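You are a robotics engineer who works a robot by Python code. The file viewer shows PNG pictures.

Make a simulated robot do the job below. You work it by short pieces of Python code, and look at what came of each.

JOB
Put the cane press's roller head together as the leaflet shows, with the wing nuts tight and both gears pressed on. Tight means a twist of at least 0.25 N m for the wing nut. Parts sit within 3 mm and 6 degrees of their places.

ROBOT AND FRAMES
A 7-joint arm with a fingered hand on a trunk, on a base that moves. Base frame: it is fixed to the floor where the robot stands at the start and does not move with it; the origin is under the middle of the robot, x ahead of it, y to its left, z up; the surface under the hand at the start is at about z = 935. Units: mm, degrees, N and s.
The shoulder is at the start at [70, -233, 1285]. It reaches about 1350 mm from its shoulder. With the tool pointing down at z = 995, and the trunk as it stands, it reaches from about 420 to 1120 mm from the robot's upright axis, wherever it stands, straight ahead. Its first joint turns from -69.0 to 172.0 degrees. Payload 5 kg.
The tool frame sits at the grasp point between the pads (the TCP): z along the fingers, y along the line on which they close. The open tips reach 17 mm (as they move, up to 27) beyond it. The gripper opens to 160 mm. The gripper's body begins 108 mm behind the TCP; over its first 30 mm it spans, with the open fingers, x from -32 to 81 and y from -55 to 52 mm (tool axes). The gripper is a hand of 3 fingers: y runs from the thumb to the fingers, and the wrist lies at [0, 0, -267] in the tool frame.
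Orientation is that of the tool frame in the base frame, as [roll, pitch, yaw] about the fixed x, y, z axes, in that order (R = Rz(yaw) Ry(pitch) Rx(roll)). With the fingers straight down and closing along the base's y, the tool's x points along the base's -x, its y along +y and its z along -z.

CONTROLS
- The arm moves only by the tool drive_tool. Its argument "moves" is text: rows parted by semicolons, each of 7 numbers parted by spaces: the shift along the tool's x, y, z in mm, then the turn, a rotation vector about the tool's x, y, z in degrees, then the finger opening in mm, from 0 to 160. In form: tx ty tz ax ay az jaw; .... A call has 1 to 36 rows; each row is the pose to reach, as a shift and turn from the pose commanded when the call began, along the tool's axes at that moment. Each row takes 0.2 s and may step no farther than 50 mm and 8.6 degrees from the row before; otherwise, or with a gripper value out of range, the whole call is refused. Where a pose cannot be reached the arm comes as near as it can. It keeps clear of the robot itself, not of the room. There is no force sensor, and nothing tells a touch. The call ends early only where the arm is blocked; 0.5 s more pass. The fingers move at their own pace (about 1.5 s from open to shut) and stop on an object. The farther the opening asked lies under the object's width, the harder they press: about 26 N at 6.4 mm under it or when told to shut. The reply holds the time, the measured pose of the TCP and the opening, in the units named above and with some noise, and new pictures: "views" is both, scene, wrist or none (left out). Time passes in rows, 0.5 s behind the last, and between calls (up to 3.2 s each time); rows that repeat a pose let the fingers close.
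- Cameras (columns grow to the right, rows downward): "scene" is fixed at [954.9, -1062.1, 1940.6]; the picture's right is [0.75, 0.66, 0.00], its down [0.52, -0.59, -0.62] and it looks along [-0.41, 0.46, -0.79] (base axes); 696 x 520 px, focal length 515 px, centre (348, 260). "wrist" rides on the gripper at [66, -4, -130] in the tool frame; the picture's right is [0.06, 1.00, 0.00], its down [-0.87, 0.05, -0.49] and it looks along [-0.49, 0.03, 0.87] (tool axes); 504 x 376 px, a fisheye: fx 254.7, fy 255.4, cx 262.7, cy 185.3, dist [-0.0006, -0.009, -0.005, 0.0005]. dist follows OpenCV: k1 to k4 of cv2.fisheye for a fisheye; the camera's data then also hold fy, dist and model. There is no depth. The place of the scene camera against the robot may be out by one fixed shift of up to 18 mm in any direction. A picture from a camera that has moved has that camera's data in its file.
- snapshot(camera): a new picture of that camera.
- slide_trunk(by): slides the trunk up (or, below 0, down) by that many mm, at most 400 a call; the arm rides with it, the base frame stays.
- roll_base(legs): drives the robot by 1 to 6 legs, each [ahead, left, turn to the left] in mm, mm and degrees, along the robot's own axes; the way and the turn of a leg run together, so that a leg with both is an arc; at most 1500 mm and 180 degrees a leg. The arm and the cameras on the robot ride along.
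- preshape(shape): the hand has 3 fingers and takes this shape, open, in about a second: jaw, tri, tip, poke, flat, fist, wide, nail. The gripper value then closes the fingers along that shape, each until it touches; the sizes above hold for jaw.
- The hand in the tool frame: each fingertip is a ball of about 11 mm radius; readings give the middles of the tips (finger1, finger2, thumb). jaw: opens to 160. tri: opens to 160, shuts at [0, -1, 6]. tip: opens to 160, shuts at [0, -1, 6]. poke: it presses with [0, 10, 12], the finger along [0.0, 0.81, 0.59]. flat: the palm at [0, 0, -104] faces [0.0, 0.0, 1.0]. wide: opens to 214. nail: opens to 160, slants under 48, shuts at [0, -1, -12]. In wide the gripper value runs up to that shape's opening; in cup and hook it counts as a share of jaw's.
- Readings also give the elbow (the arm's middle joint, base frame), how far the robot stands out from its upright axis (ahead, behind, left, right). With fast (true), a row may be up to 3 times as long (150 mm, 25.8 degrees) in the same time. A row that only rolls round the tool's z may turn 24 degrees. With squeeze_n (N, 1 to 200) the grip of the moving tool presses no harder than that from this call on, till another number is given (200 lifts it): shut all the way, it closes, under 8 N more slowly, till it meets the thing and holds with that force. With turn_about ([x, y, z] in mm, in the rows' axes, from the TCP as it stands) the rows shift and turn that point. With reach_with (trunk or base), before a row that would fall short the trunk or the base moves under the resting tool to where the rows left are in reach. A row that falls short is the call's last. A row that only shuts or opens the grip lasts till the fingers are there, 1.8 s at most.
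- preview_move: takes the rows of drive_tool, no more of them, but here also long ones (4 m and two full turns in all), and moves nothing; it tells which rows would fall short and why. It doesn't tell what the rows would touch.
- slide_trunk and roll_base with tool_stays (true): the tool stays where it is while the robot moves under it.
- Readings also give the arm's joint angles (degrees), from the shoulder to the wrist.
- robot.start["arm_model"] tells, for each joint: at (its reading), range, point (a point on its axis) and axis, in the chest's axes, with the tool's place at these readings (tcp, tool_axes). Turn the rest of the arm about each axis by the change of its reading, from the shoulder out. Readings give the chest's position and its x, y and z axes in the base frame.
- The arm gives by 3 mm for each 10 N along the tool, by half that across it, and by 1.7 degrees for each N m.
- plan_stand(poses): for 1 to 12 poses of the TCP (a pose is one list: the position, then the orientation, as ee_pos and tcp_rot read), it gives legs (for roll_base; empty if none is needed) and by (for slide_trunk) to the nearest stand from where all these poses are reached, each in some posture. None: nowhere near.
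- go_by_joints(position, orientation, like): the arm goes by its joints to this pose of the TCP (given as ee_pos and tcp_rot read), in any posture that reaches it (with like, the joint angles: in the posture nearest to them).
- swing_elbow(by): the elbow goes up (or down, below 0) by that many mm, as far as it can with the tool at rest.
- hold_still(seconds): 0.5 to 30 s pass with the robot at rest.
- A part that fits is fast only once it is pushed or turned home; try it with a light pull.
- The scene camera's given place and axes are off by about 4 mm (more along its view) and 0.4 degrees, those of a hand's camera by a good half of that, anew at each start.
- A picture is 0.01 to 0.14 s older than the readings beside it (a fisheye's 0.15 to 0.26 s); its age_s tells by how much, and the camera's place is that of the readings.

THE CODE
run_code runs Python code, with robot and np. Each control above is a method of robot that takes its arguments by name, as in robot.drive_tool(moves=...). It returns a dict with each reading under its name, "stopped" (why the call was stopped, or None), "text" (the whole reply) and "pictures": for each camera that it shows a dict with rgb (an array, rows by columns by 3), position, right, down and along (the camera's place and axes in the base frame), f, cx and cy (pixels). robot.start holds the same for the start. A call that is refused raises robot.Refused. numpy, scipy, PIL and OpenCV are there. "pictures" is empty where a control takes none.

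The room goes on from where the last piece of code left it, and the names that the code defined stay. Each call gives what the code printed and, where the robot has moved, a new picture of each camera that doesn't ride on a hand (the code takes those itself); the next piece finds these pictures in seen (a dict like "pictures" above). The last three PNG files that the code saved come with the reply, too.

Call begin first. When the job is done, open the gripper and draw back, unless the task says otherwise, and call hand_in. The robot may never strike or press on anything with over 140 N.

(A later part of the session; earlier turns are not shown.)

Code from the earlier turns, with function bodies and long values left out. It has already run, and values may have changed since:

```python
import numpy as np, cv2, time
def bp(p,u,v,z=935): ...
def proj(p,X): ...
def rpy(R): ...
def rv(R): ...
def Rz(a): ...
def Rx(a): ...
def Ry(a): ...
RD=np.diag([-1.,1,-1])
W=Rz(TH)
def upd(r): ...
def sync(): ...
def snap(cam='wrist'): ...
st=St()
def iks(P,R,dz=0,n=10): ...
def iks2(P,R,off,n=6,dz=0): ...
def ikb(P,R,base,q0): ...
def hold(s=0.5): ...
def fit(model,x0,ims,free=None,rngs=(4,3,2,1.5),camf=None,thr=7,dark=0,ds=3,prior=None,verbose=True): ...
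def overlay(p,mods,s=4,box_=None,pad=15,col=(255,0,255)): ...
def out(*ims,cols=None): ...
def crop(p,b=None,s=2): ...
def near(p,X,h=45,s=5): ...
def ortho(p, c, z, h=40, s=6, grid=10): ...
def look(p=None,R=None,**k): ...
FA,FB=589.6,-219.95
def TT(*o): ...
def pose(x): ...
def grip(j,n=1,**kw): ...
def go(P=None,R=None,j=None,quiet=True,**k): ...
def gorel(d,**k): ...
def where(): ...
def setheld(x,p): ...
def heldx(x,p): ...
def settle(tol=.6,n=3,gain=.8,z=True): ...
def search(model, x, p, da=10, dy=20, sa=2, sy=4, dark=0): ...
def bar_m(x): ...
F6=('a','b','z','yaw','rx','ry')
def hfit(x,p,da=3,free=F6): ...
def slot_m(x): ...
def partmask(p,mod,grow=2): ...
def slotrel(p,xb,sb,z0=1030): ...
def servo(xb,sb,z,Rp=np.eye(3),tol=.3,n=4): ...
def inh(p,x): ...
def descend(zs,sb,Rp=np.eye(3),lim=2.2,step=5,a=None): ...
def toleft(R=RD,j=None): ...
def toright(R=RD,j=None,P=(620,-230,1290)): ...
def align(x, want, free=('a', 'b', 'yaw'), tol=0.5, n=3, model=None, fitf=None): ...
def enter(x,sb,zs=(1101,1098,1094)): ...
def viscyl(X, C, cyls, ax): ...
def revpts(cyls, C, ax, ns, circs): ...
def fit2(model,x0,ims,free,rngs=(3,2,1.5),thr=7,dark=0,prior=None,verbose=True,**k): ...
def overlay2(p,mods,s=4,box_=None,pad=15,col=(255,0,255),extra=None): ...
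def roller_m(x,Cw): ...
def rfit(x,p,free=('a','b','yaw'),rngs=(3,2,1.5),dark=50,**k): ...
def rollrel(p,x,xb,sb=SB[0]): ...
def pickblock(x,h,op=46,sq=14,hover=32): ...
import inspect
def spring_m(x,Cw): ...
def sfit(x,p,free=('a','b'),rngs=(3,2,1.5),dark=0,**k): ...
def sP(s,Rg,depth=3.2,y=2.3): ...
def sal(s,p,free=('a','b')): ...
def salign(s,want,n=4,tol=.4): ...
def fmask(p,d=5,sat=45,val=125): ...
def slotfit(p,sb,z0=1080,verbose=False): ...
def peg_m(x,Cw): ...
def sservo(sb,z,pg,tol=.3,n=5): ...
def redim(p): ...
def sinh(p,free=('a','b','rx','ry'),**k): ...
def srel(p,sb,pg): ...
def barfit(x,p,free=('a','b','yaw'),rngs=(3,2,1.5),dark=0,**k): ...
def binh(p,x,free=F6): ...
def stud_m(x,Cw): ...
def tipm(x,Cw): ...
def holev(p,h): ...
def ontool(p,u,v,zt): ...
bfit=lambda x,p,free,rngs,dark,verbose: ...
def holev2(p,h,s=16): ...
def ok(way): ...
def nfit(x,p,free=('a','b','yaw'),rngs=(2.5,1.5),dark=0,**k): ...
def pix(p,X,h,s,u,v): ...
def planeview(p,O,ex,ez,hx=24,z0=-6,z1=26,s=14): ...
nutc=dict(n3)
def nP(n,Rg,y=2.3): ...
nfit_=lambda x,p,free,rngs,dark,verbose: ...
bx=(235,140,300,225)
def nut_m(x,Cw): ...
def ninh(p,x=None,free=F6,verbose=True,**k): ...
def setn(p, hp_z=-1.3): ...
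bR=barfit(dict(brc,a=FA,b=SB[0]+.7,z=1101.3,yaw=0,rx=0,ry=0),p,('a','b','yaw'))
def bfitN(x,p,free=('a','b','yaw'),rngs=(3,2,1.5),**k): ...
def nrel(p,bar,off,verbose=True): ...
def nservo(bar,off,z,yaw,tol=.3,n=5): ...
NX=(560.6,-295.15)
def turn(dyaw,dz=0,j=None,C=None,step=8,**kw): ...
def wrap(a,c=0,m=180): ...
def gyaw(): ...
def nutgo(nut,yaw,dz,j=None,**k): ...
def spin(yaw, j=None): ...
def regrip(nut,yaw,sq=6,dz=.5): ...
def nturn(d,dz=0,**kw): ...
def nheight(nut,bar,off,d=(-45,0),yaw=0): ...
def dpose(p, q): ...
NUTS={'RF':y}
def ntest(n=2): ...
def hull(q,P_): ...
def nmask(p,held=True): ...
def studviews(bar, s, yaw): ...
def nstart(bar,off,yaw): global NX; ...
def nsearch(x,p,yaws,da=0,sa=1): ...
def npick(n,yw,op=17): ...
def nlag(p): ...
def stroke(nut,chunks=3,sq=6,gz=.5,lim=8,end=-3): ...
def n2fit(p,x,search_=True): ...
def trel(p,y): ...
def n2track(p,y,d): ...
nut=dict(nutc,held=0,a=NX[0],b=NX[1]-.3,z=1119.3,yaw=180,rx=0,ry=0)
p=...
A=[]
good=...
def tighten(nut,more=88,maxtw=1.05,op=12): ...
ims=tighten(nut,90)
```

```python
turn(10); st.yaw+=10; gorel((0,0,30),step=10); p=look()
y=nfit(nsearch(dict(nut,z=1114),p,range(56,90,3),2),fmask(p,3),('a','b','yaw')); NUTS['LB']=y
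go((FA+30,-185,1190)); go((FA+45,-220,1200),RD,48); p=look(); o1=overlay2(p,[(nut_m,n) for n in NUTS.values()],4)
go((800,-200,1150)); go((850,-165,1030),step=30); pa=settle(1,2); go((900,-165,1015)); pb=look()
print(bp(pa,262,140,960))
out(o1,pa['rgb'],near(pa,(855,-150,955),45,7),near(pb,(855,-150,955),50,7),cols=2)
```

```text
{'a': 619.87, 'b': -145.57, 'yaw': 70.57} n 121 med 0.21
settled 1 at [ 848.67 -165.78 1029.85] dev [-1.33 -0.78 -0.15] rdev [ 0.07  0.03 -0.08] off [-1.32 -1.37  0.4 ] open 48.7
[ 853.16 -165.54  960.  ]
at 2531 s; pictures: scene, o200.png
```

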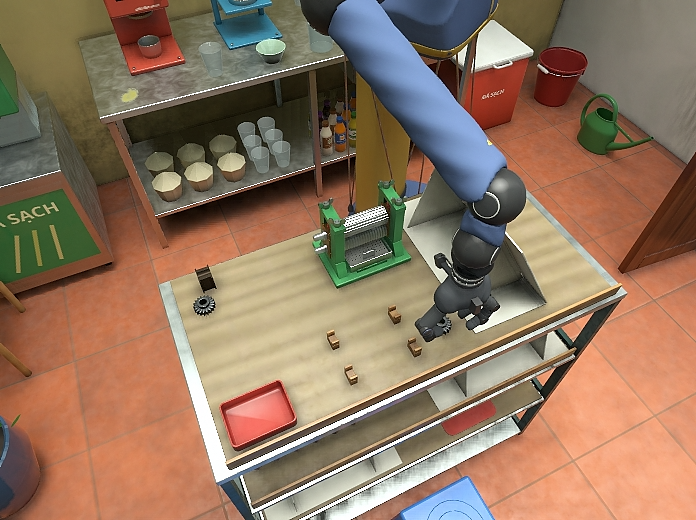

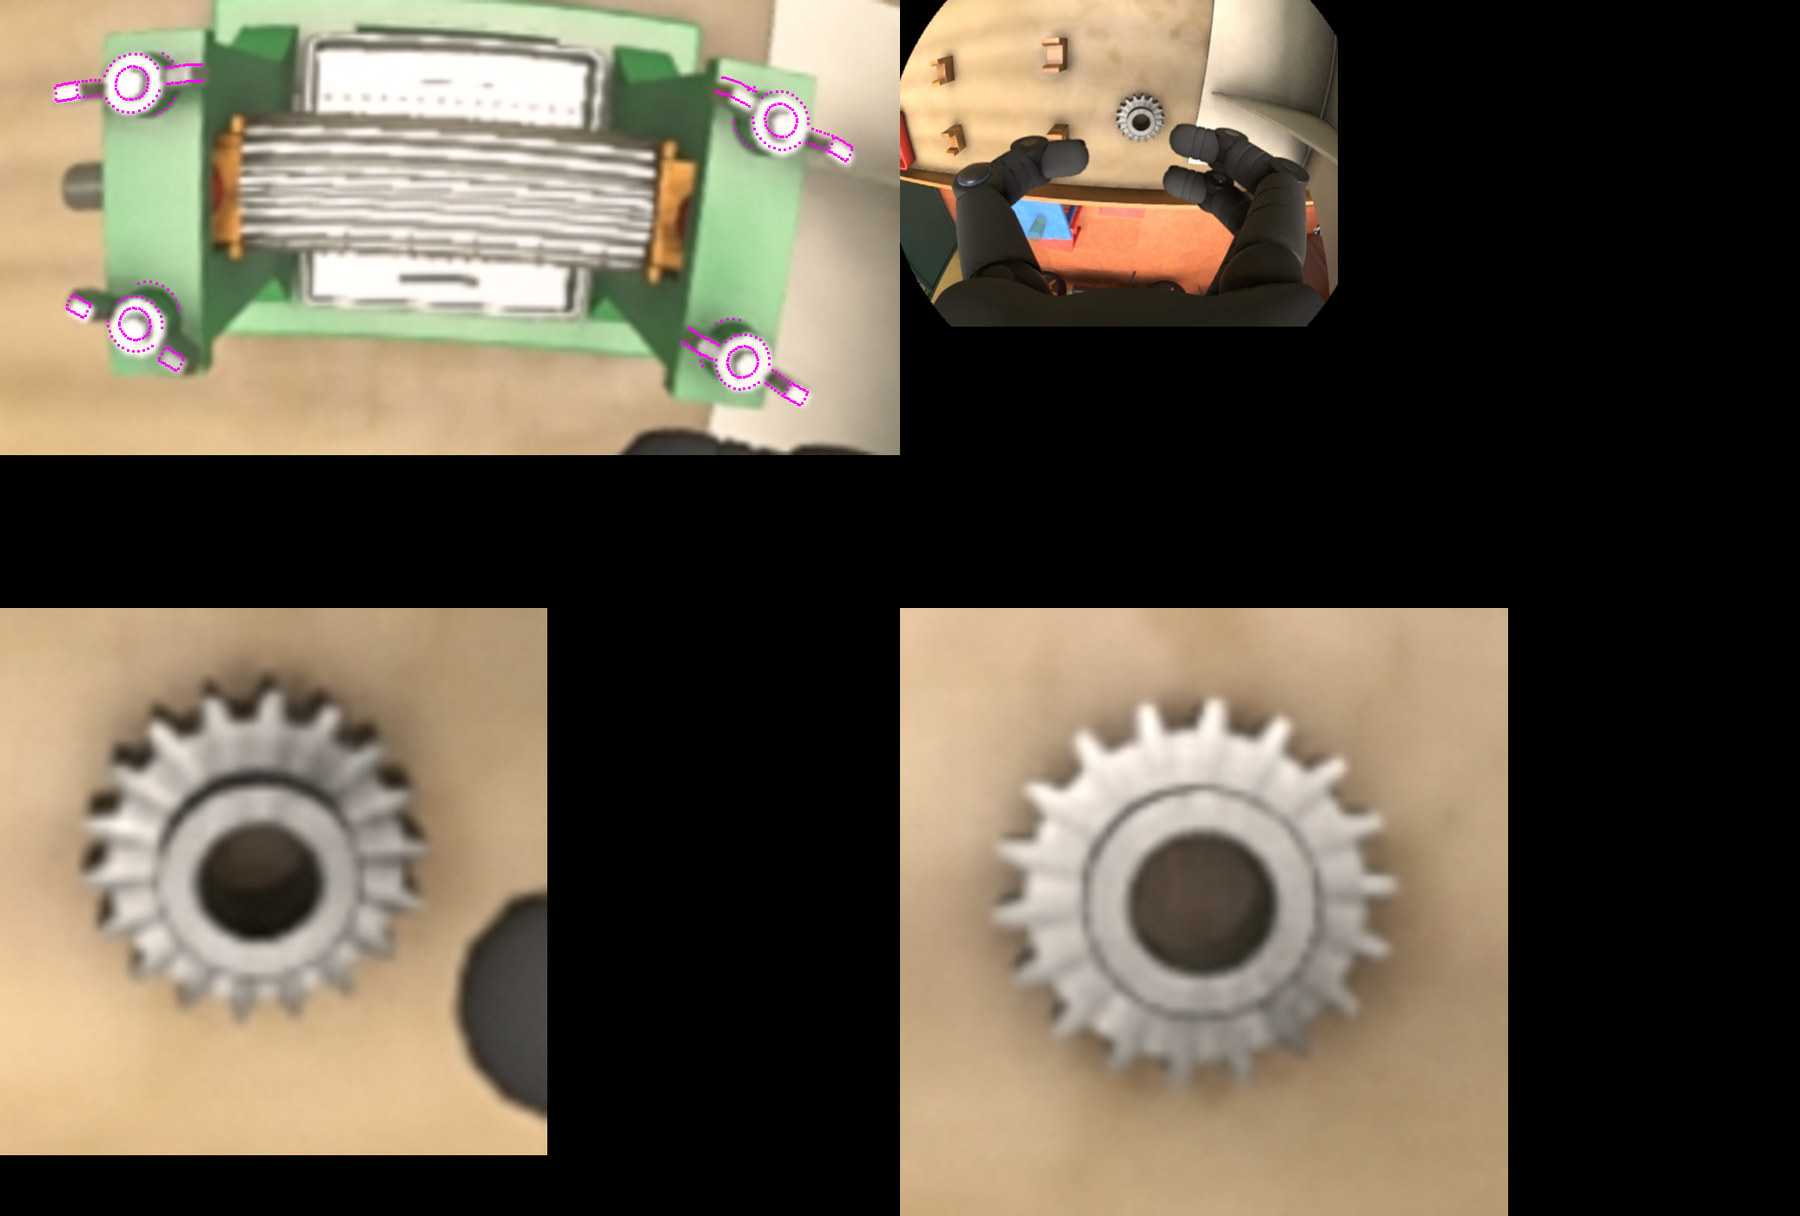

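```python
Rv=Ry(-35)@RD; print(ok([(np.array([845,-160,1020.]),Rv,48)]))
go((850,-160,1030)); go((845,-160,1020),Rv); pc=look()
def gear_m(x,Cw):
    R,t=pose(x);C=R.T@(Cw-t);X=[];T=[];V=[];cd=C[:2]/np.linalg.norm(C[:2]);Ht,H=x['Ht'],x['H']
    def ring(r,z,n,vf):
        th=np.arange(n)*2*np.pi/n;e=np.stack([np.cos(th),np.sin(th),0*th],1);X.append(r*e+[0,0,z]);T.append(np.stack([-np.sin(th),np.cos(th),0*th],1));V.append(vf(e))
    ring(x['ri'],H,48,lambda e:np.ones(len(e),bool)); ring(x['rh'],H,48,lambda e:np.ones(len(e),bool))
    for k in range(18):
        Q=Rz(20*k); 
        for q in(-1,1):
            a,b=np.array([x['rr']+.6,q*x['wr'],Ht]),np.array([x['rt']-.4,q*x['wt'],Ht]);s=(np.arange(3)+.5)/3
            X.append((a+s[:,None]*(b-a))@Q.T);T.append(np.tile((b-a)/np.linalg.norm(b-a)@Q.T,(3,1)));V.append(np.ones(3,bool))
        X.append(np.array([[x['rt'],0,Ht]])@Q.T);T.append(np.array([[0,1.,0]])@Q.T);V.append(np.ones(1,bool))
        Q=Rz(20*k+10);X.append(np.array([[x['rr'],0,Ht]])@Q.T);T.append(np.array([[0,1.,0]])@Q.T);V.append(np.ones(1,bool))
    X=np.vstack(X);T=np.vstack(T);V=np.concatenate(V)
    def vf():
        v=V.copy(); v[96:]&=viscyl(X[96:],C,[(x['rh'],Ht,H)],2); return v
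    return X@R.T+t,T@R.T,vf
def gfit(x,p,free=('a','b','yaw'),rngs=(2.5,1.5),**k): return fit2(gear_m,x,[fmask(q,3,45,95) for q in (p if isinstance(p,list) else [p])],free,rngs=rngs,**k)
X0=(855,-150,955)
TT((pa,*pix(pa,X0,45,7,260/.869,(882-608)/.869)),(pb,*pix(pb,X0,50,7,302/.869,(904-608)/.869)))
out(pc['rgb'],near(pc,X0,50,9))
```

```text
True
[ 852.37 -152.32  961.63] [[0.7, 0.1], [-0.8, -0.1]]
at 2534 s; pictures: scene, o201.png
```

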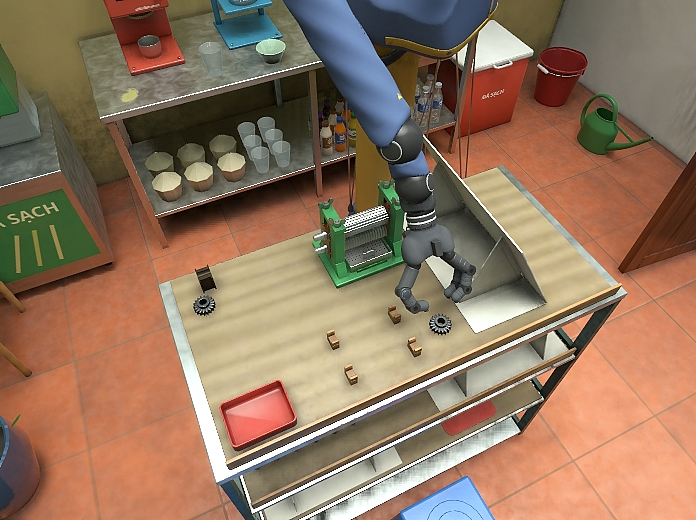

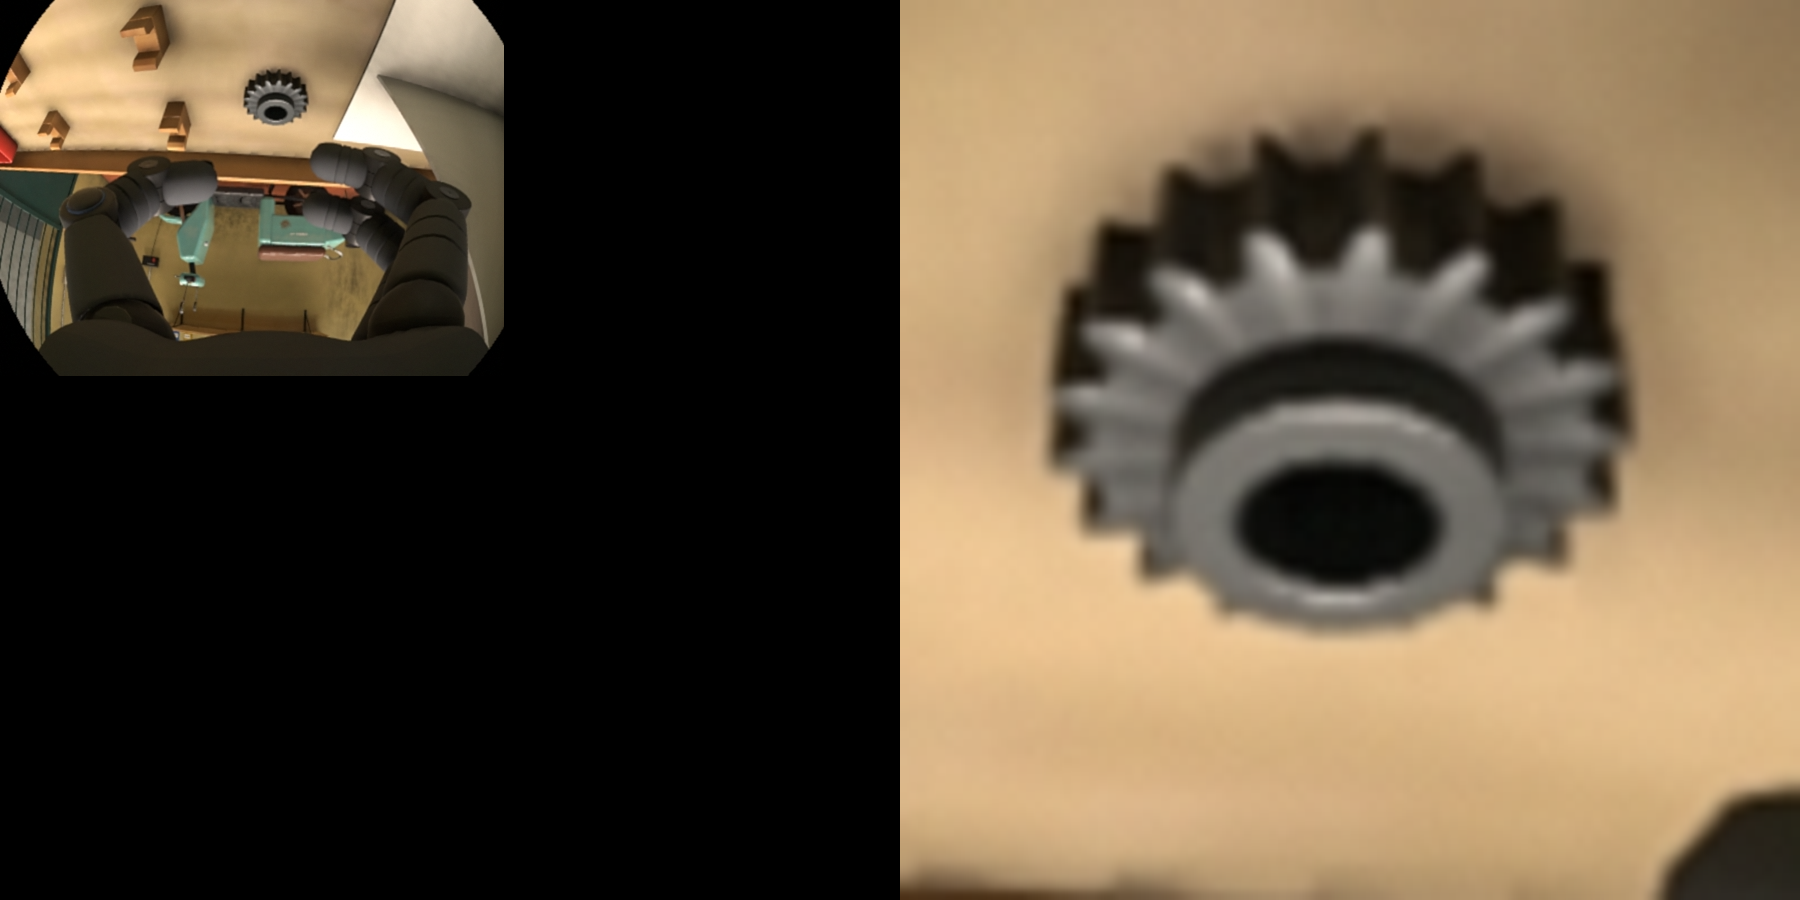

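```python
def gsearch(x,p,yaws=range(0,20,2),da=2,sa=1):
    g=cv2.GaussianBlur(p['rgb'].astype(np.float32),(0,0),.8);gx=cv2.Sobel(g,-1,1,0);gy=cv2.Sobel(g,-1,0,1);best=(-1,)
    for yw in yaws:
        X,T,vf=gear_m(dict(x,yaw=yw),p['position']);v=vf();X,T=X[v],T[v]; d=proj(p,X+T*.5)-proj(p,X);d/=np.linalg.norm(d,axis=1)[:,None]+1e-9
        for a in np.arange(-da,da+.01,sa):
            for b in np.arange(-da,da+.01,sa):
                uv=proj(p,X+[a,b,0]).astype(np.float32); G=[cv2.remap(k,uv[None,:,0],uv[None,:,1],cv2.INTER_LINEAR)[0] for k in (gx,gy)]
                s=np.sqrt(np.linalg.norm(G[0]*-d[:,1:2]+G[1]*d[:,0:1],axis=1)).mean()
                if s>best[0]: best=(s,a,b,yw)
    return dict(x,a=x['a']+best[1],b=x['b']+best[2],yaw=best[3])
g2=dict(a=852.4,b=-152.3,z=943.8,yaw=0,rx=0,ry=0,H=19,Ht=12,ri=8.3,rh=13.3,rr=20.5,rt=25,wr=1.8,wt=.8)
def gfit(x,p,free=('a','b','yaw'),rngs=(2.5,1.5),**k): return fit2(gear_m,x,p if isinstance(p,list) else [p],free,rngs=rngs,**k)
g2=gfit(gsearch(g2,pb),pb); g2=gfit(g2,pb,('a','b','yaw','ri','rh','rr','rt','wr','wt'),rngs=(2,1.5,1.2))
gc=gfit(g2,pc,('H','Ht','b'),rngs=(4,3,2,1.5))
# heights by the side view: tooth foot and tooth top of the nearest tooth, hub foot and hub top
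for nm,(u,v),r in (('tooth foot',(1372,130),g2['rt']),('tooth top',(1372,232),g2['rt']),('hub foot',(1345,340),g2['rh']),('hub top',(1345,398),g2['rh'])):
    uu,vv=pix(pc,X0,50,9,u-900,v); zs=np.arange(938,972,.1); d=[abs(np.hypot(*(bp(pc,uu,vv,z)[:2]-[g2['a'],g2['b']]))-r)+(bp(pc,uu,vv,z)[0]>g2['a'])*99 for z in zs]; print(nm,round(zs[np.argmin(d)],1))
out(overlay2(pb,[(gear_m,g2)],8),overlay2(pc,[(gear_m,gc)],8))
```

```text
{'a': 852.23, 'b': -151.88, 'yaw': -0.62} n 241 med 0.32
{'a': 852.19, 'b': -151.84, 'yaw': -0.55, 'ri': 8.77, 'rh': 13.08, 'rr': 20.64, 'rt': 24.41, 'wr': 1.44, 'wt': 0.97} n 247 med 0.12
{'H': 20.07, 'Ht': 12.62, 'b': -151.52} n 227 med 0.35
tooth foot 944.1
tooth top 956.6
hub foot 956.9
hub top 963.4
at 2534 s; pictures: o202.png
```

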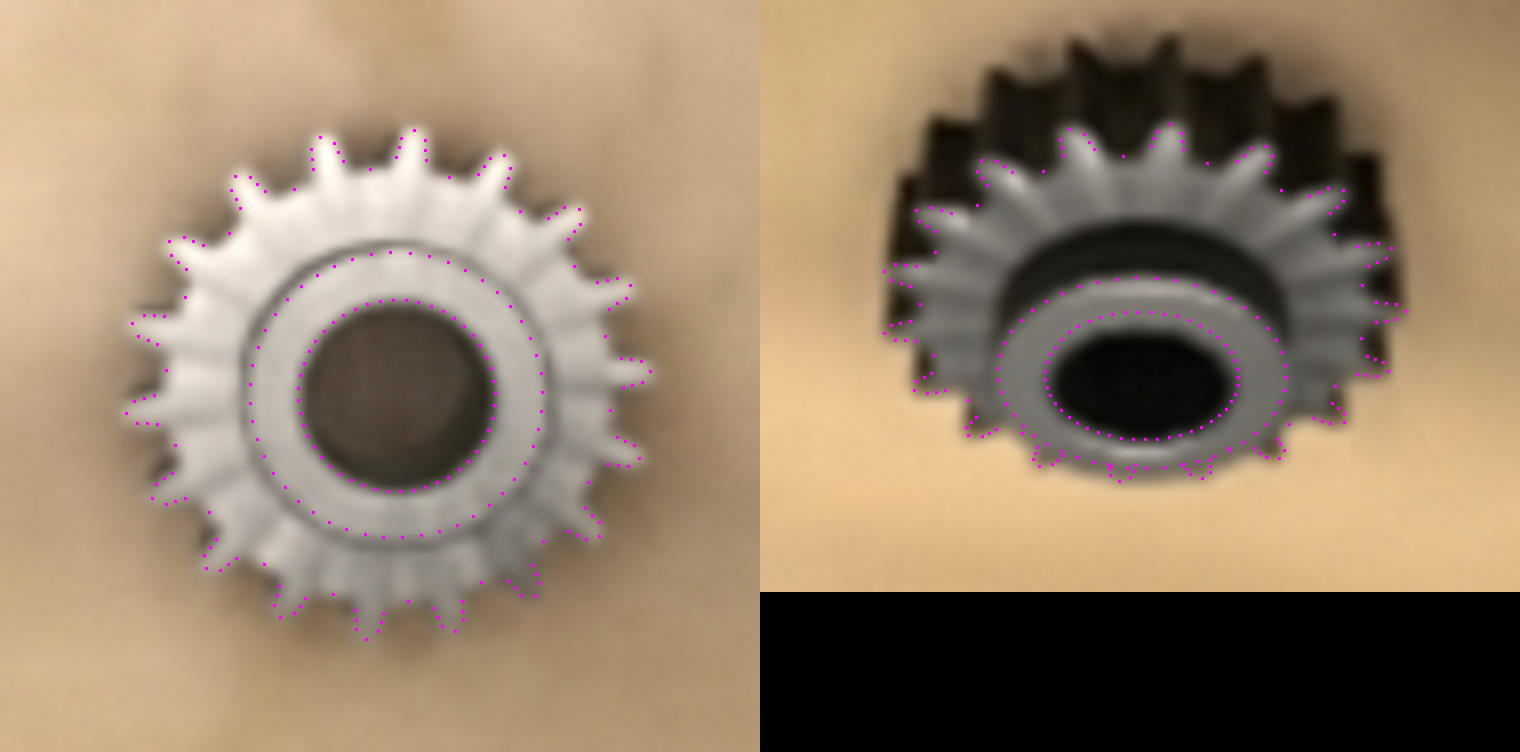

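```python
g2.update(H=20,Ht=12.7,rh=13.5,ri=8.5); gearc=dict(g2)
go((830,-190,1080),RD)
RH=Rx(90)@Rz(-90)@RD; print(RH.round(2))
print(st.r['robot x, y, heading'],st.r['trunk travel left (down, up)'],st.r['chest position'])
for dz in (100,0,-200,-400):
    print('dz',dz); r=iks(np.array([589.3,-330,1012.8]),RH,dz=dz,n=14)
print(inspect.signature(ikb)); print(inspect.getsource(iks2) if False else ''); print(W)
def Wpose(P_,R_): return [*(W.T@np.array(P_,float)).round(1).tolist(),*np.round(rpy(W.T@R_),1).tolist()]
print(Wpose(st.gp,st.gR),st.r['ee_pos'],st.r['tcp_rot'])
```

```text
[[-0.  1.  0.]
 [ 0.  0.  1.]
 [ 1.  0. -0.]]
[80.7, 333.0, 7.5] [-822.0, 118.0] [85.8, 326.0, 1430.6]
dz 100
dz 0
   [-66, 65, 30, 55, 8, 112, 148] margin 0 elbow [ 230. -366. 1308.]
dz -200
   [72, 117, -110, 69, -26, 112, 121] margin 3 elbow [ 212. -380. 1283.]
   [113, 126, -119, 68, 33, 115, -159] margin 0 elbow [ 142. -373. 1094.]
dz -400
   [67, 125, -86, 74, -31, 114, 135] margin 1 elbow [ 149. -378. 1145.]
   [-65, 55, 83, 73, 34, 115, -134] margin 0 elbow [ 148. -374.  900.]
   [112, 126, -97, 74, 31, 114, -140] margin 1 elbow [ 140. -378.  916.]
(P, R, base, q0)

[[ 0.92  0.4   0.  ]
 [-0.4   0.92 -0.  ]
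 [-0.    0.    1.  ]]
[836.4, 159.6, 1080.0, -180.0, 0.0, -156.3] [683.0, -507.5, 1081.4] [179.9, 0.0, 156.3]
at 2536 s; pictures: scene
```

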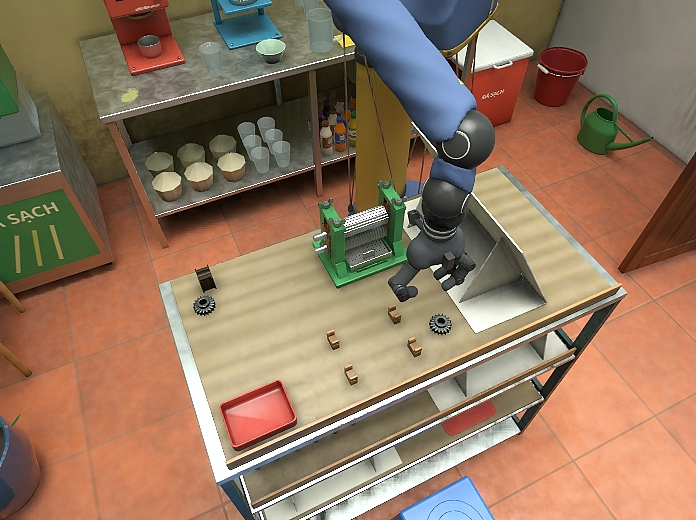

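```python
import io,contextlib
def Wpose(P_,R_): return [*(W@np.array(P_,float)).round(1).tolist(),*np.round(rpy(W@R_),1).tolist()]
def asif(P_,R_,base):
    # the target as the present stand would see it if the base stood at 'base' (world x,y,heading)
    b0=st.r['robot x, y, heading']; Q=Rz(b0[2]-base[2]); Pw=Q@(W@np.array(P_,float)-[base[0],base[1],0])+[b0[0],b0[1],0]
    return W.T@Pw,W.T@Q@W@R_
for base in ((40,165,4),(0,0,0),(0,0,-15),(-40,-150,0)):
    for dz in (0,-150):
        print(base,dz); r=iks(*asif((589.3,-330,1012.8),RH,base),dz=dz,n=10)
print(robot.plan_stand(poses=[Wpose((589.3,-316,1012.8),RH),Wpose((589.3,-380,1059),RH),Wpose((572,-615,943),RD),Wpose((852,-152,943),RD)]))
```

```text
(40, 165, 4) 0
   [20, 92, -82, 74, -83, 115, 39] margin 0 elbow [ 426. -301. 1414.]
   [-60, 65, 16, 76, 77, 94, -151] margin 6 elbow [ 237. -358. 1282.]
(40, 165, 4) -150
   [91, 120, -113, 92, -48, 88, 110] margin 27 elbow [ 177. -387. 1259.]
   [87, 116, -130, 90, 63, 88, -159] margin 13 elbow [ 201. -384. 1265.]
(0, 0, 0) 0
   [-48, 54, 36, 101, -60, 63, 104] margin 18 elbow [ 190. -336. 1200.]
   [28, 95, -98, 101, 58, 64, 166] margin 6 elbow [ 409. -312. 1435.]
(0, 0, 0) -150
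   [106, 122, -123, 114, -27, 68, 136] margin 24 elbow [ 167. -381. 1187.]
   [-48, 50, 55, 111, -65, 62, 121] margin 18 elbow [ 156. -335. 1039.]
(0, 0, -15) 0
   [-18, 68, -2, 100, -45, 63, 115] margin 39 elbow [ 371. -285. 1217.]
   [-15, 79, -19, 102, -13, 67, 132] margin 40 elbow [ 413. -293. 1305.]
(0, 0, -15) -150
   [-25, 65, 23, 110, -53, 60, 128] margin 31 elbow [ 337. -297. 1057.]
   [47, 95, -82, 112, 14, 65, 157] margin 15 elbow [ 414. -309. 1289.]
(-40, -150, 0) 0
   [6, 92, -70, 115, 36, 50, 147] margin 25 elbow [ 429. -299. 1418.]
   [-39, 46, 28, 114, -54, 47, 116] margin 27 elbow [ 160. -290. 1112.]
(-40, -150, 0) -150
   [31, 105, -85, 127, 32, 49, 154] margin 17 elbow [ 366. -326. 1376.]
   [41, 105, -92, 127, 28, 49, 153] margin 17 elbow [ 349. -336. 1362.]
   [-37, 43, 44, 126, -58, 46, 134] margin 18 elbow [ 152. -281.  949.]
code231:10: UserWarning: Gimbal lock detected. Setting third angle to zero since it is not possible to uniquely determine all angles.
  print(robot.plan_stand(poses=[Wpose((589.3,-316,1012.8),RH),Wpose((589.3,-380,1059),RH),Wpose((572,-615,943),RD),Wpose((852,-152,943),RD)]))
{'stopped': None, 'text': 'legs: [[0.0, -150.0, 0.0]]\nby: 0.0', 'legs': [[0.0, -150.0, 0.0]], 'by': 0.0, 'pictures': {}}
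at 2536 s; pictures: scene
```

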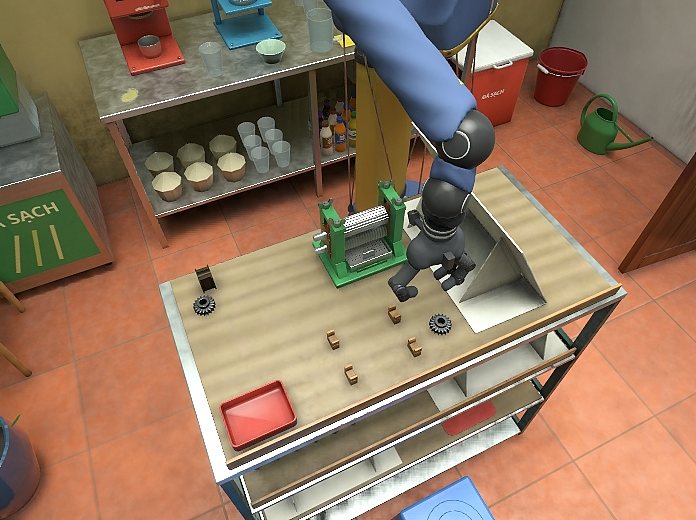

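```python
s=snap('scene')
for nm,uv in dict(legA=(163,245),legB=(322,196),legC=(452,146),cooler1=(462,137),cooler2=(513,121),cart=(113,262),base_edge=(421,190)).items():
    z=0 if nm!='base_edge' else 250; print(nm,bp(s,*uv,z).round(0))
print('base now T',(W.T@[80.7,333,0]).round(0),st.r['stands out'])
out(crop(s,(280,60,540,260),4))
```

```text
legA [-548. -723.    0.]
legB [-528.  117.    0.]
legC [-582.  961.    0.]
cooler1 [-627. 1059.    0.]
cooler2 [-624. 1423.    0.]
cart [-544. -963.    0.]
base_edge [-132.  461.  250.]
base now T [-60. 337.   0.] [553.0, 280.0, 280.0, 1005.0]
at 2536 s; pictures: o203.png
```

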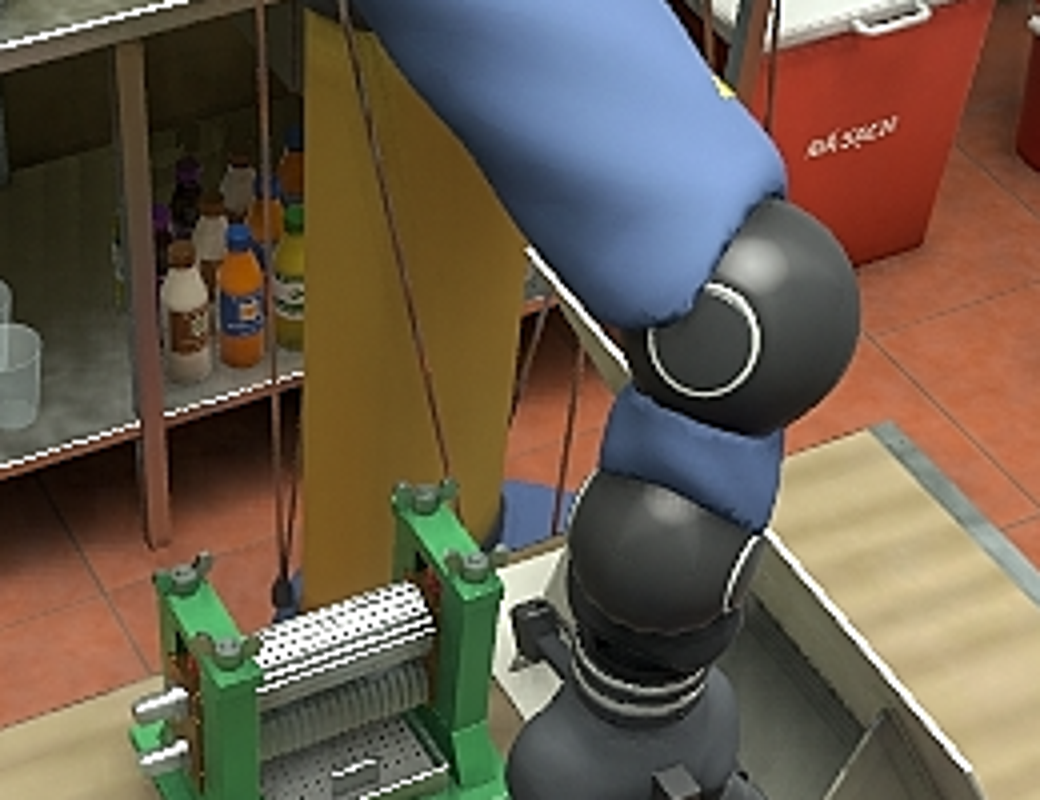

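```python
go((760,-190,1330),RD); go((700,60,1330))
r=robot.roll_base(legs=[[-123.5,-319.6,0],[0,0,-21.5]]); upd(r); sync(); print(r['stopped'],r['robot x, y, heading'],r['joint angles'],st.cp,rpy(st.cR))
st.gp=st.cp.copy(); st.gR=st.cR.copy(); st.off=np.zeros(3); st.offR=np.eye(3)
```

```text
None [6.8, -0.0, -13.5] [5.8, 129.8, -8.4, 117.6, -68.5, 33.7, 60.6] [ 609.82 -535.11 1330.1 ] [180.   -0.1 158.4]
at 2545 s; pictures: scene
```

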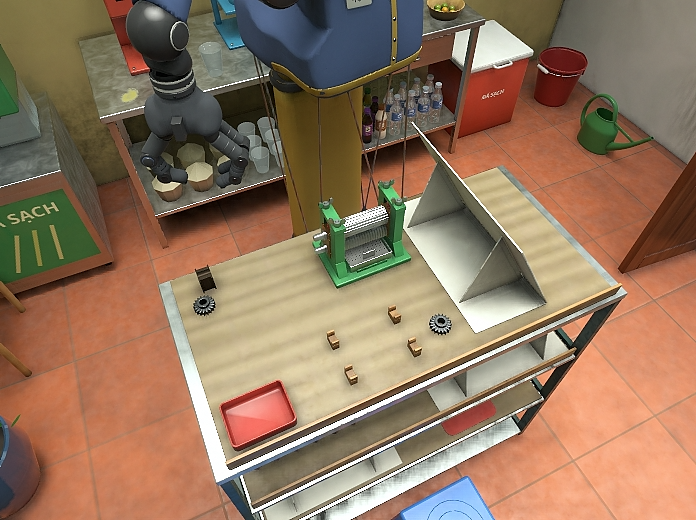

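```python
go((FA+40,-300,1210),RD); p=settle(1,3)
b=fit(bar_m,bR,[nmask(p,False)],('a','b','yaw'),rngs=(6,4,3,2,1.5),ds=1.2); o1=overlay(p,[bar_m(b)],5)
go((600,-560,1150)); go((610,-615,1030)); pa=settle(1,2); print(st.r['joint angles'])
g1=gfit(gsearch(dict(gearc,a=572,b=-615),pa,da=6),pa)
out(o1,pa['rgb'],overlay2(pa,[(gear_m,g1)],7),ortho(pa,(550,-610),985,70,4))
```

```text
settled 1 at [ 628.72 -300.17 1210.66] dev [-0.88 -0.17  0.66] rdev [-0.04 -0.24 -0.1 ] off [-0.22 -2.25  0.44] open 48.7
{'a': 591.87, 'b': -293.88, 'yaw': -1.21} n 198 med 0.29
settled 1 at [ 609.87 -615.29 1031.02] dev [-0.13 -0.29  1.02] rdev [0.07 0.1  0.03] off [-2.97 -2.47 -0.65] open 48.7
[-7.7, 113.4, -21.8, 113.5, -53.9, 10.0, 33.9]
{'a': 579.09, 'b': -613.89, 'yaw': 1.72} n 242 med 0.38
at 2555 s; pictures: scene, o204.png
```

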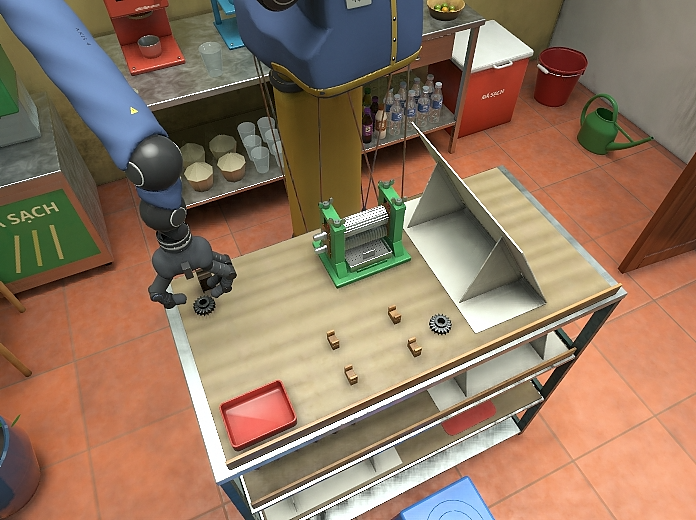

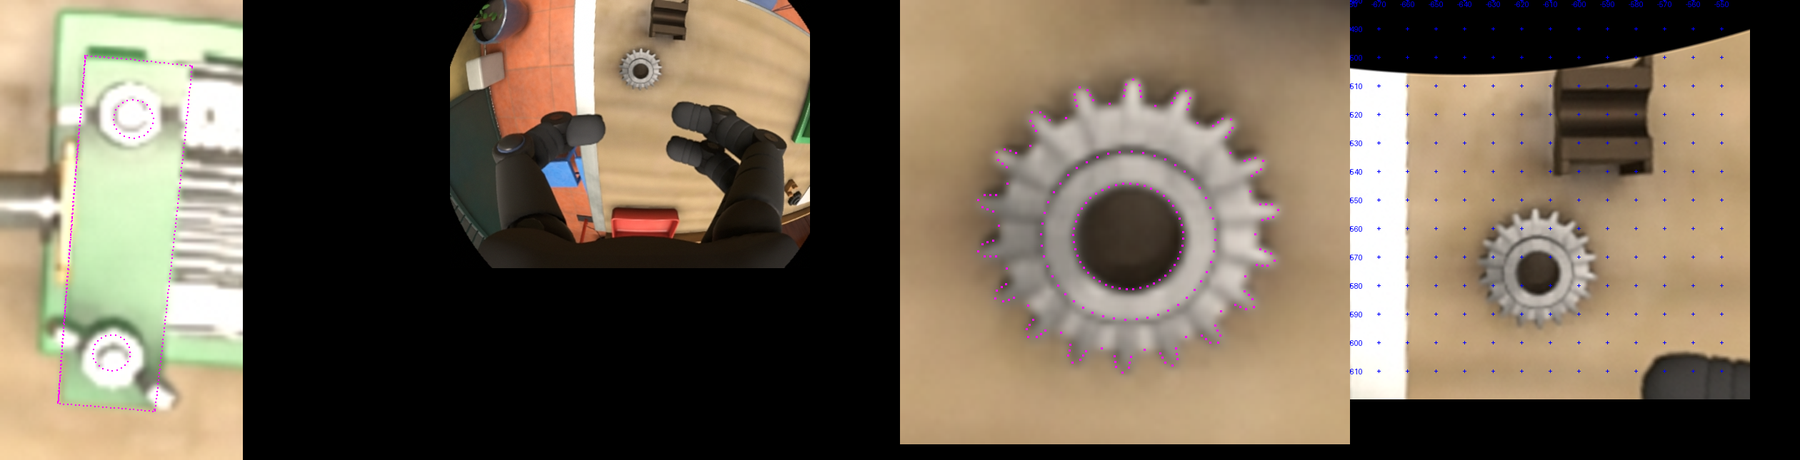

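```python
for j in (44,48,51,54,58,64,48):
    grip(j,squeeze_n=200)
Rg=Rz(-18.3)@Rx(1.5)@RD
Ph=np.array([589.3,-380,1060.]); mid=Rx(45)@Rz(-90)@RD
print(ok([(np.array([600,-560,1150.]),Rz(-90)@RD,48),(np.array([600,-480,1150.]),mid,48),(np.array([589,-400,1130.]),RH,48),(Ph,RH,48),(np.array([589.3,-380,1012.8]),RH,48),(np.array([589.3,-312,1012.8]),RH,48)]))
```

```text
open 41.9 tips [[15.4, 32.2, -12.5], [-14.8, 32.2, -12.5], [0.3, -33.7, -12.7]]
open 48.7 tips [[14.8, 35.1, -11.2], [-14.9, 34.3, -11.1], [0.4, -36.5, -13.3]]
open 49.8 tips [[15.0, 35.9, -10.3], [-15.1, 35.7, -10.4], [-0.1, -37.3, -12.5]]
open 53.0 tips [[14.9, 38.6, -6.8], [-14.6, 38.4, -6.9], [-0.1, -38.0, -10.3]]
open 56.7 tips [[14.1, 39.8, -4.2], [-15.2, 40.4, -3.7], [-0.2, -40.0, -6.3]]
open 62.2 tips [[14.6, 42.2, -0.4], [-14.7, 43.1, 0.2], [-0.1, -42.5, -0.8]]
open 47.9 tips [[14.7, 34.2, -11.2], [-15.1, 34.6, -12.1], [0.1, -36.2, -12.6]]
True
at 2560 s; pictures: scene
```

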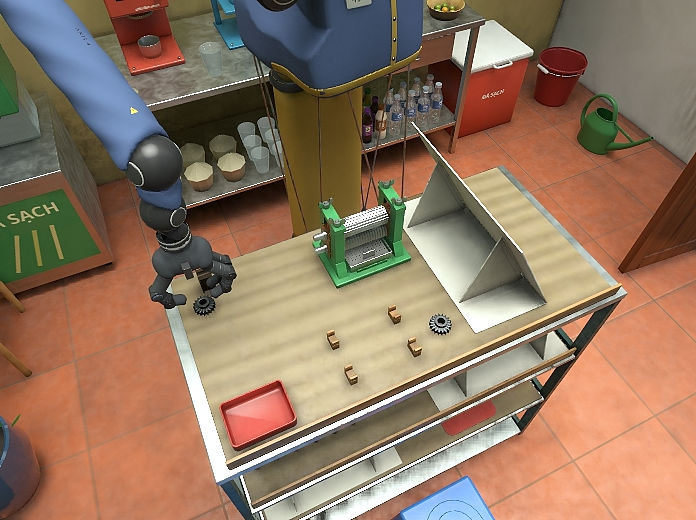

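```python
gfit_=lambda x,p,free,rngs,dark,verbose: gfit(x,fmask(p,5,40,100),free,verbose=verbose)
def gpick(g,yw):
    Rg=Rz(yw)@Rx(1.8)@RD; P=np.array([g['a'],g['b'],942.0])-Rg@[0,.9,0]
    go(P+[0,0,70],Rg,51); go(P+[0,0,36],step=20); p=settle(.8,2); y=gfit(gsearch(g,p,[g['yaw']],3),p); P=np.array([y['a'],y['b'],942.0])-Rg@[0,.9,0]
    go(P+[0,0,22],step=10); p,y=align(y,(0,.2),free=('a','b'),fitf=gfit_,tol=.6); pa=p
    for dz in (14,8,4,1.5,0,-1.5):
        go(P+[0,0,dz],step=5); p=where()
        if dz>=4: y=gfit_(y,p,('a','b'),0,0,False); tt,tR=p['T']; v=tR.T@(pose(y)[1]-tt); print('   ',v); st.off[:2]-=.6*(tR@[v[0],v[1]-.9+.03*dz,0])[:2]
        if p['T'][0][2]-st.gp[2]>2+(dz>3): break
    y=gfit_(y,p,('a','b','yaw'),0,0,True); tt,tR=p['T']; print(tR.T@(pose(y)[1]-tt),st.r['fingertips'])
    return pa,p,y
pa,p,y=gpick(g1,-18.3); out(pa['rgb'],p['rgb'],overlay2(p,[(gear_m,y)],5))
```

```text
settled 1 at [ 577.49 -613.73  977.83] dev [-1.32  1.01 -0.14] rdev [-0.05  0.01 -0.18] off [-1.64 -2.6   1.43] open 50.0
{'a': 578.81, 'b': -612.48, 'yaw': 2.11} n 242 med 0.25
part in tool [-1.5  -0.71 19.67] dz -0.49
part in tool [-0.44  0.96 19.33] dz -0.88
part in tool [-0.03  0.38 19.98] dz -0.21
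at [ 578.21 -613.17  955.93] dev [-0.31  0.17 -0.04] rdev [-0.07  0.01 -0.19] open 50.0 q [-4, 107, -29, 114, -51, 4, 50]
    [-0.59 -0.79 12.11]
at [ 579.67 -614.33  948.94] dev [ 1.14 -0.99 -1.03] rdev [-0.07 -0.01 -0.18] open 50.0 q [-5, 107, -29, 114, -52, 3, 50]
    [0.47 0.23 5.15]
at [ 578.16 -614.25  945.88] dev [-0.37 -0.91 -0.09] rdev [-0.13 -0.06 -0.12] open 50.0 q [-5, 106, -29, 113, -51, 3, 49]
    [-0.06  1.62  2.13]
at [ 579.24 -613.45  945.08] dev [ 0.71 -0.12  1.61] rdev [-0.11 -0.08 -0.18] open 50.4 q [-5, 106, -29, 113, -51, 3, 49]
at [ 578.94 -614.36  945.71] dev [ 0.41 -1.03  3.74] rdev [-0.25 -0.1  -0.18] open 50.2 q [-5, 106, -29, 113, -52, 3, 49]
{'a': 579.54, 'b': -613.44, 'yaw': 2.19} n 193 med 0.39
[-0.27  1.01  1.94] [[14.4, 35.8, -9.8], [-14.1, 36.7, -8.8], [0.2, -36.0, -11.9]]
at 2572 s; pictures: scene, o205.png
```

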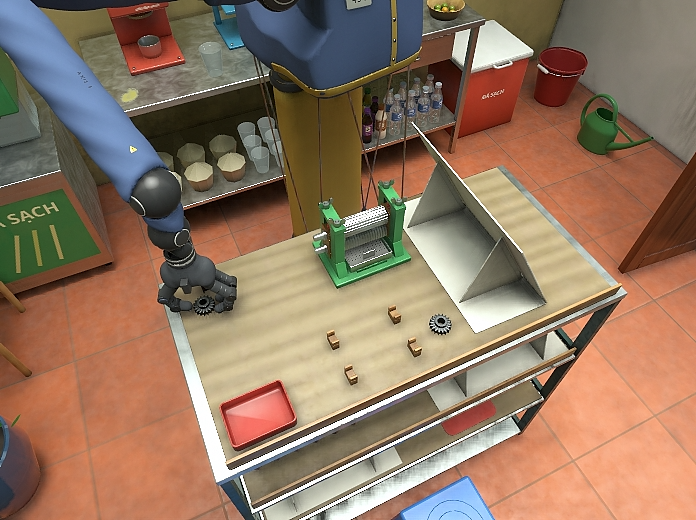

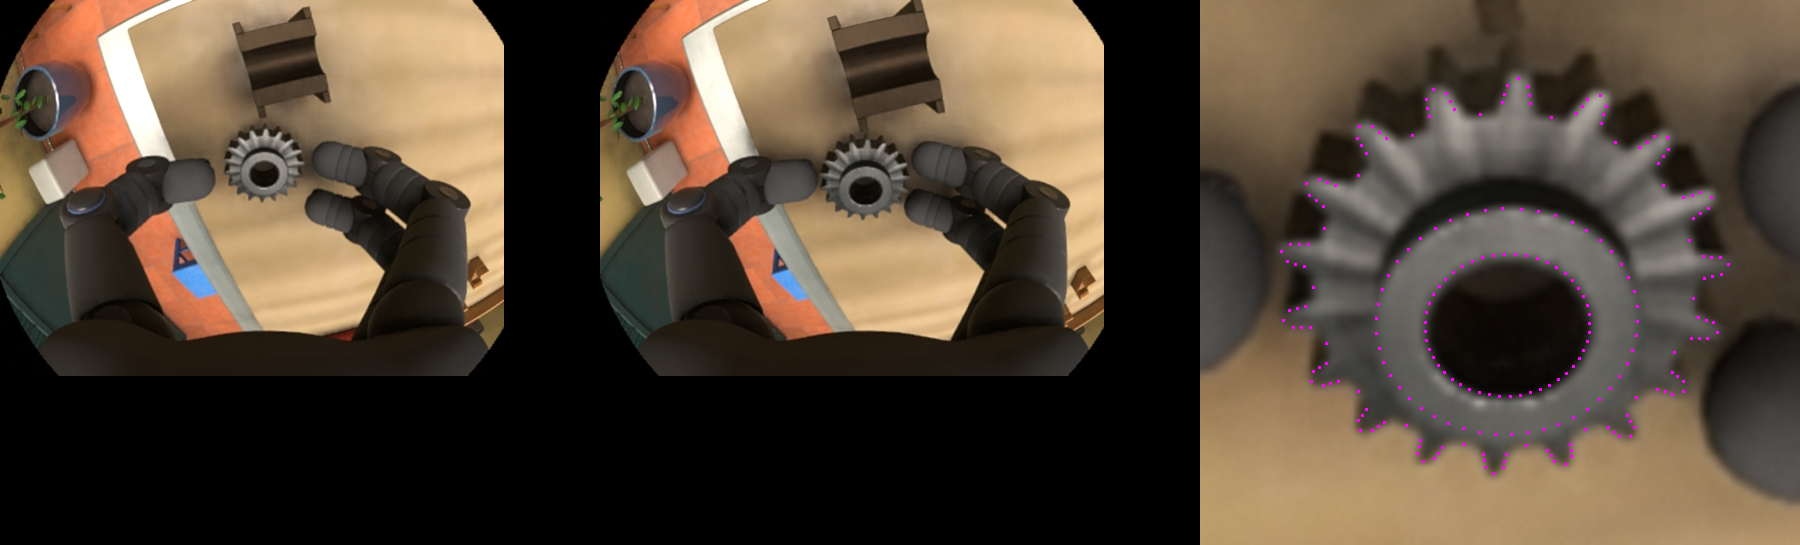

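```python
def ginh(p,free=F6,verbose=True,x=None,**k):
    y=gfit(heldx(gearc,p) if x is None else x,fmask(p,5,40,100) if False else gmask(p),free,rngs=(2,1.5,1.2),verbose=False,**k); R,t=pose(y); tt,tR=p['T']
    if verbose: print('   in tool',tR.T@(t-tt),'axis',np.degrees(-(tR.T@R[:,2])[:2]).round(2),'open',st.open)
    return y
def gmask(p):
    q=dict(p); q['mask']=np.zeros(p['rgb'].shape[:2],bool); tt,tR=p['T']; S_=np.array([[np.cos(a)*np.cos(b),np.sin(a)*np.cos(b),np.sin(b)] for a in np.arange(0,6.3,.4) for b in (-1,-.5,0,.5,1)])
    for f in st.r['fingertips']:
        f=np.array(f); hull(q,np.vstack([f+12.5*S_,f+[0,np.sign(f[1])*25,-6]+13*S_])@tR.T+tt)
    return q
grip(0,squeeze_n=12); hold(1); p1=where(); h1=ginh(p1,x=y); setheld(h1,p1); print(st.r['fingertips'])
gorel((0,0,8),step=3); ims=[]
for i in range(3):
    p=look(); h=ginh(p); ims.append(overlay2(p,[(gear_m,h)],4))
    if i<2: hold(5)
print(p['T'][0],st.r['fingertips']); out(overlay2(p1,[(gear_m,h1)],4),*ims)
```

```text
open 38.5 tips [[14.9, 29.9, -10.2], [-15.0, 29.4, -10.9], [-0.7, -31.0, -13.3]]
at [ 578.2  -614.4   942.77] dev [-0.33 -1.07  0.8 ] rdev [-0.35  0.07 -0.23] open 36.7 q [-5, 106, -29, 113, -52, 3, 49]
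   in tool [ 0.78  1.03 -2.35] axis [ 0.46 -1.53] open 36.7
held at [ 0.78  1.03 -2.35] [178.72  -0.97 159.82]
[[15.6, 28.1, -11.9], [-15.0, 28.1, -11.9], [0.3, -30.2, -14.5]]
   in tool [ 0.88  1.13 -2.11] axis [ 0.71 -1.11] open 36.0
   in tool [ 0.96  1.13 -2.22] axis [ 0.76 -1.14] open 36.0
   in tool [ 0.87  1.14 -2.09] axis [ 0.7  -1.09] open 36.0
[ 579.12 -613.57  949.39] [[15.6, 28.1, -11.9], [-15.0, 28.1, -11.9], [0.3, -30.2, -14.5]]
at 2587 s; pictures: scene, o206.png
```

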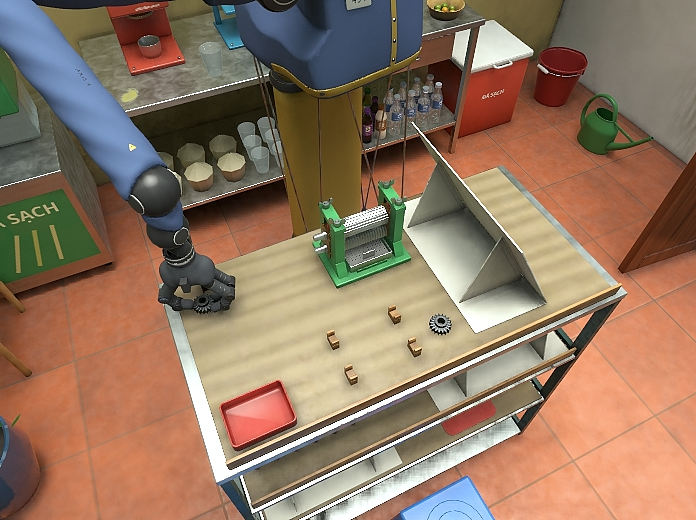

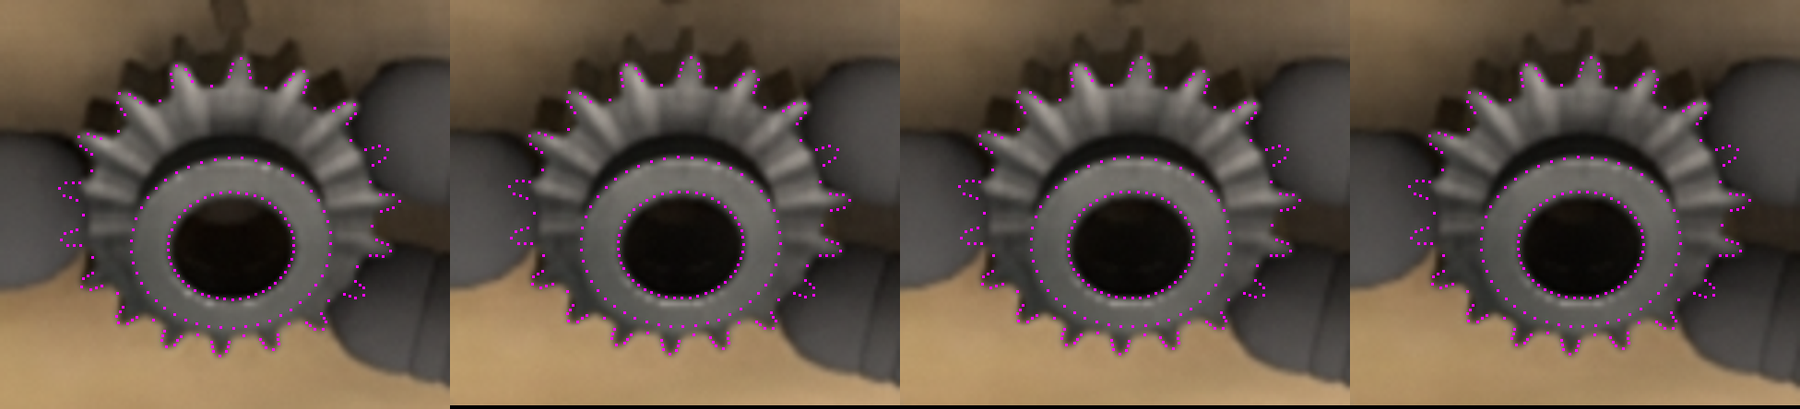

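```python
setheld(h,p)
way=[(np.array([600,-580,1080.]),Rz(-60)@RD),(np.array([610,-540,1130.]),Rz(-90)@RD),(np.array([600,-490,1130.]),Rx(45)@Rz(-90)@RD),(np.array([589,-450,1110.]),RH),(np.array([589,-450,1075.]),RH)]
print(ok([(a,b,0) for a,b in way]))
gorel((3,0,55),step=12)
for a,b in way: go(a,b,step=25,astep=5)
p=settle(.8,3); h=ginh(p); print(st.r['joint angles'],W.T@np.array(st.r['elbow']))
out(p['rgb'],overlay2(p,[(gear_m,h)],5))
```

```text
held at [ 0.87  1.14 -2.09] [179.22  -1.04 159.82]
True
settled 1 at [ 589.66 -450.39 1074.4 ] dev [ 0.66 -0.39 -0.6 ] rdev [ 0.03 -0.04 -0.35] off [-2.49 -1.17  0.41] open 35.7
   in tool [ 1.18  1.43 -4.06] axis [ 5.43 17.84] open 35.7
[57.1, 93.2, -104.7, 96.7, 31.9, 77.4, 163.9] [ 211.63 -767.46 1419.3 ]
at 2600 s; pictures: scene, o207.png
```

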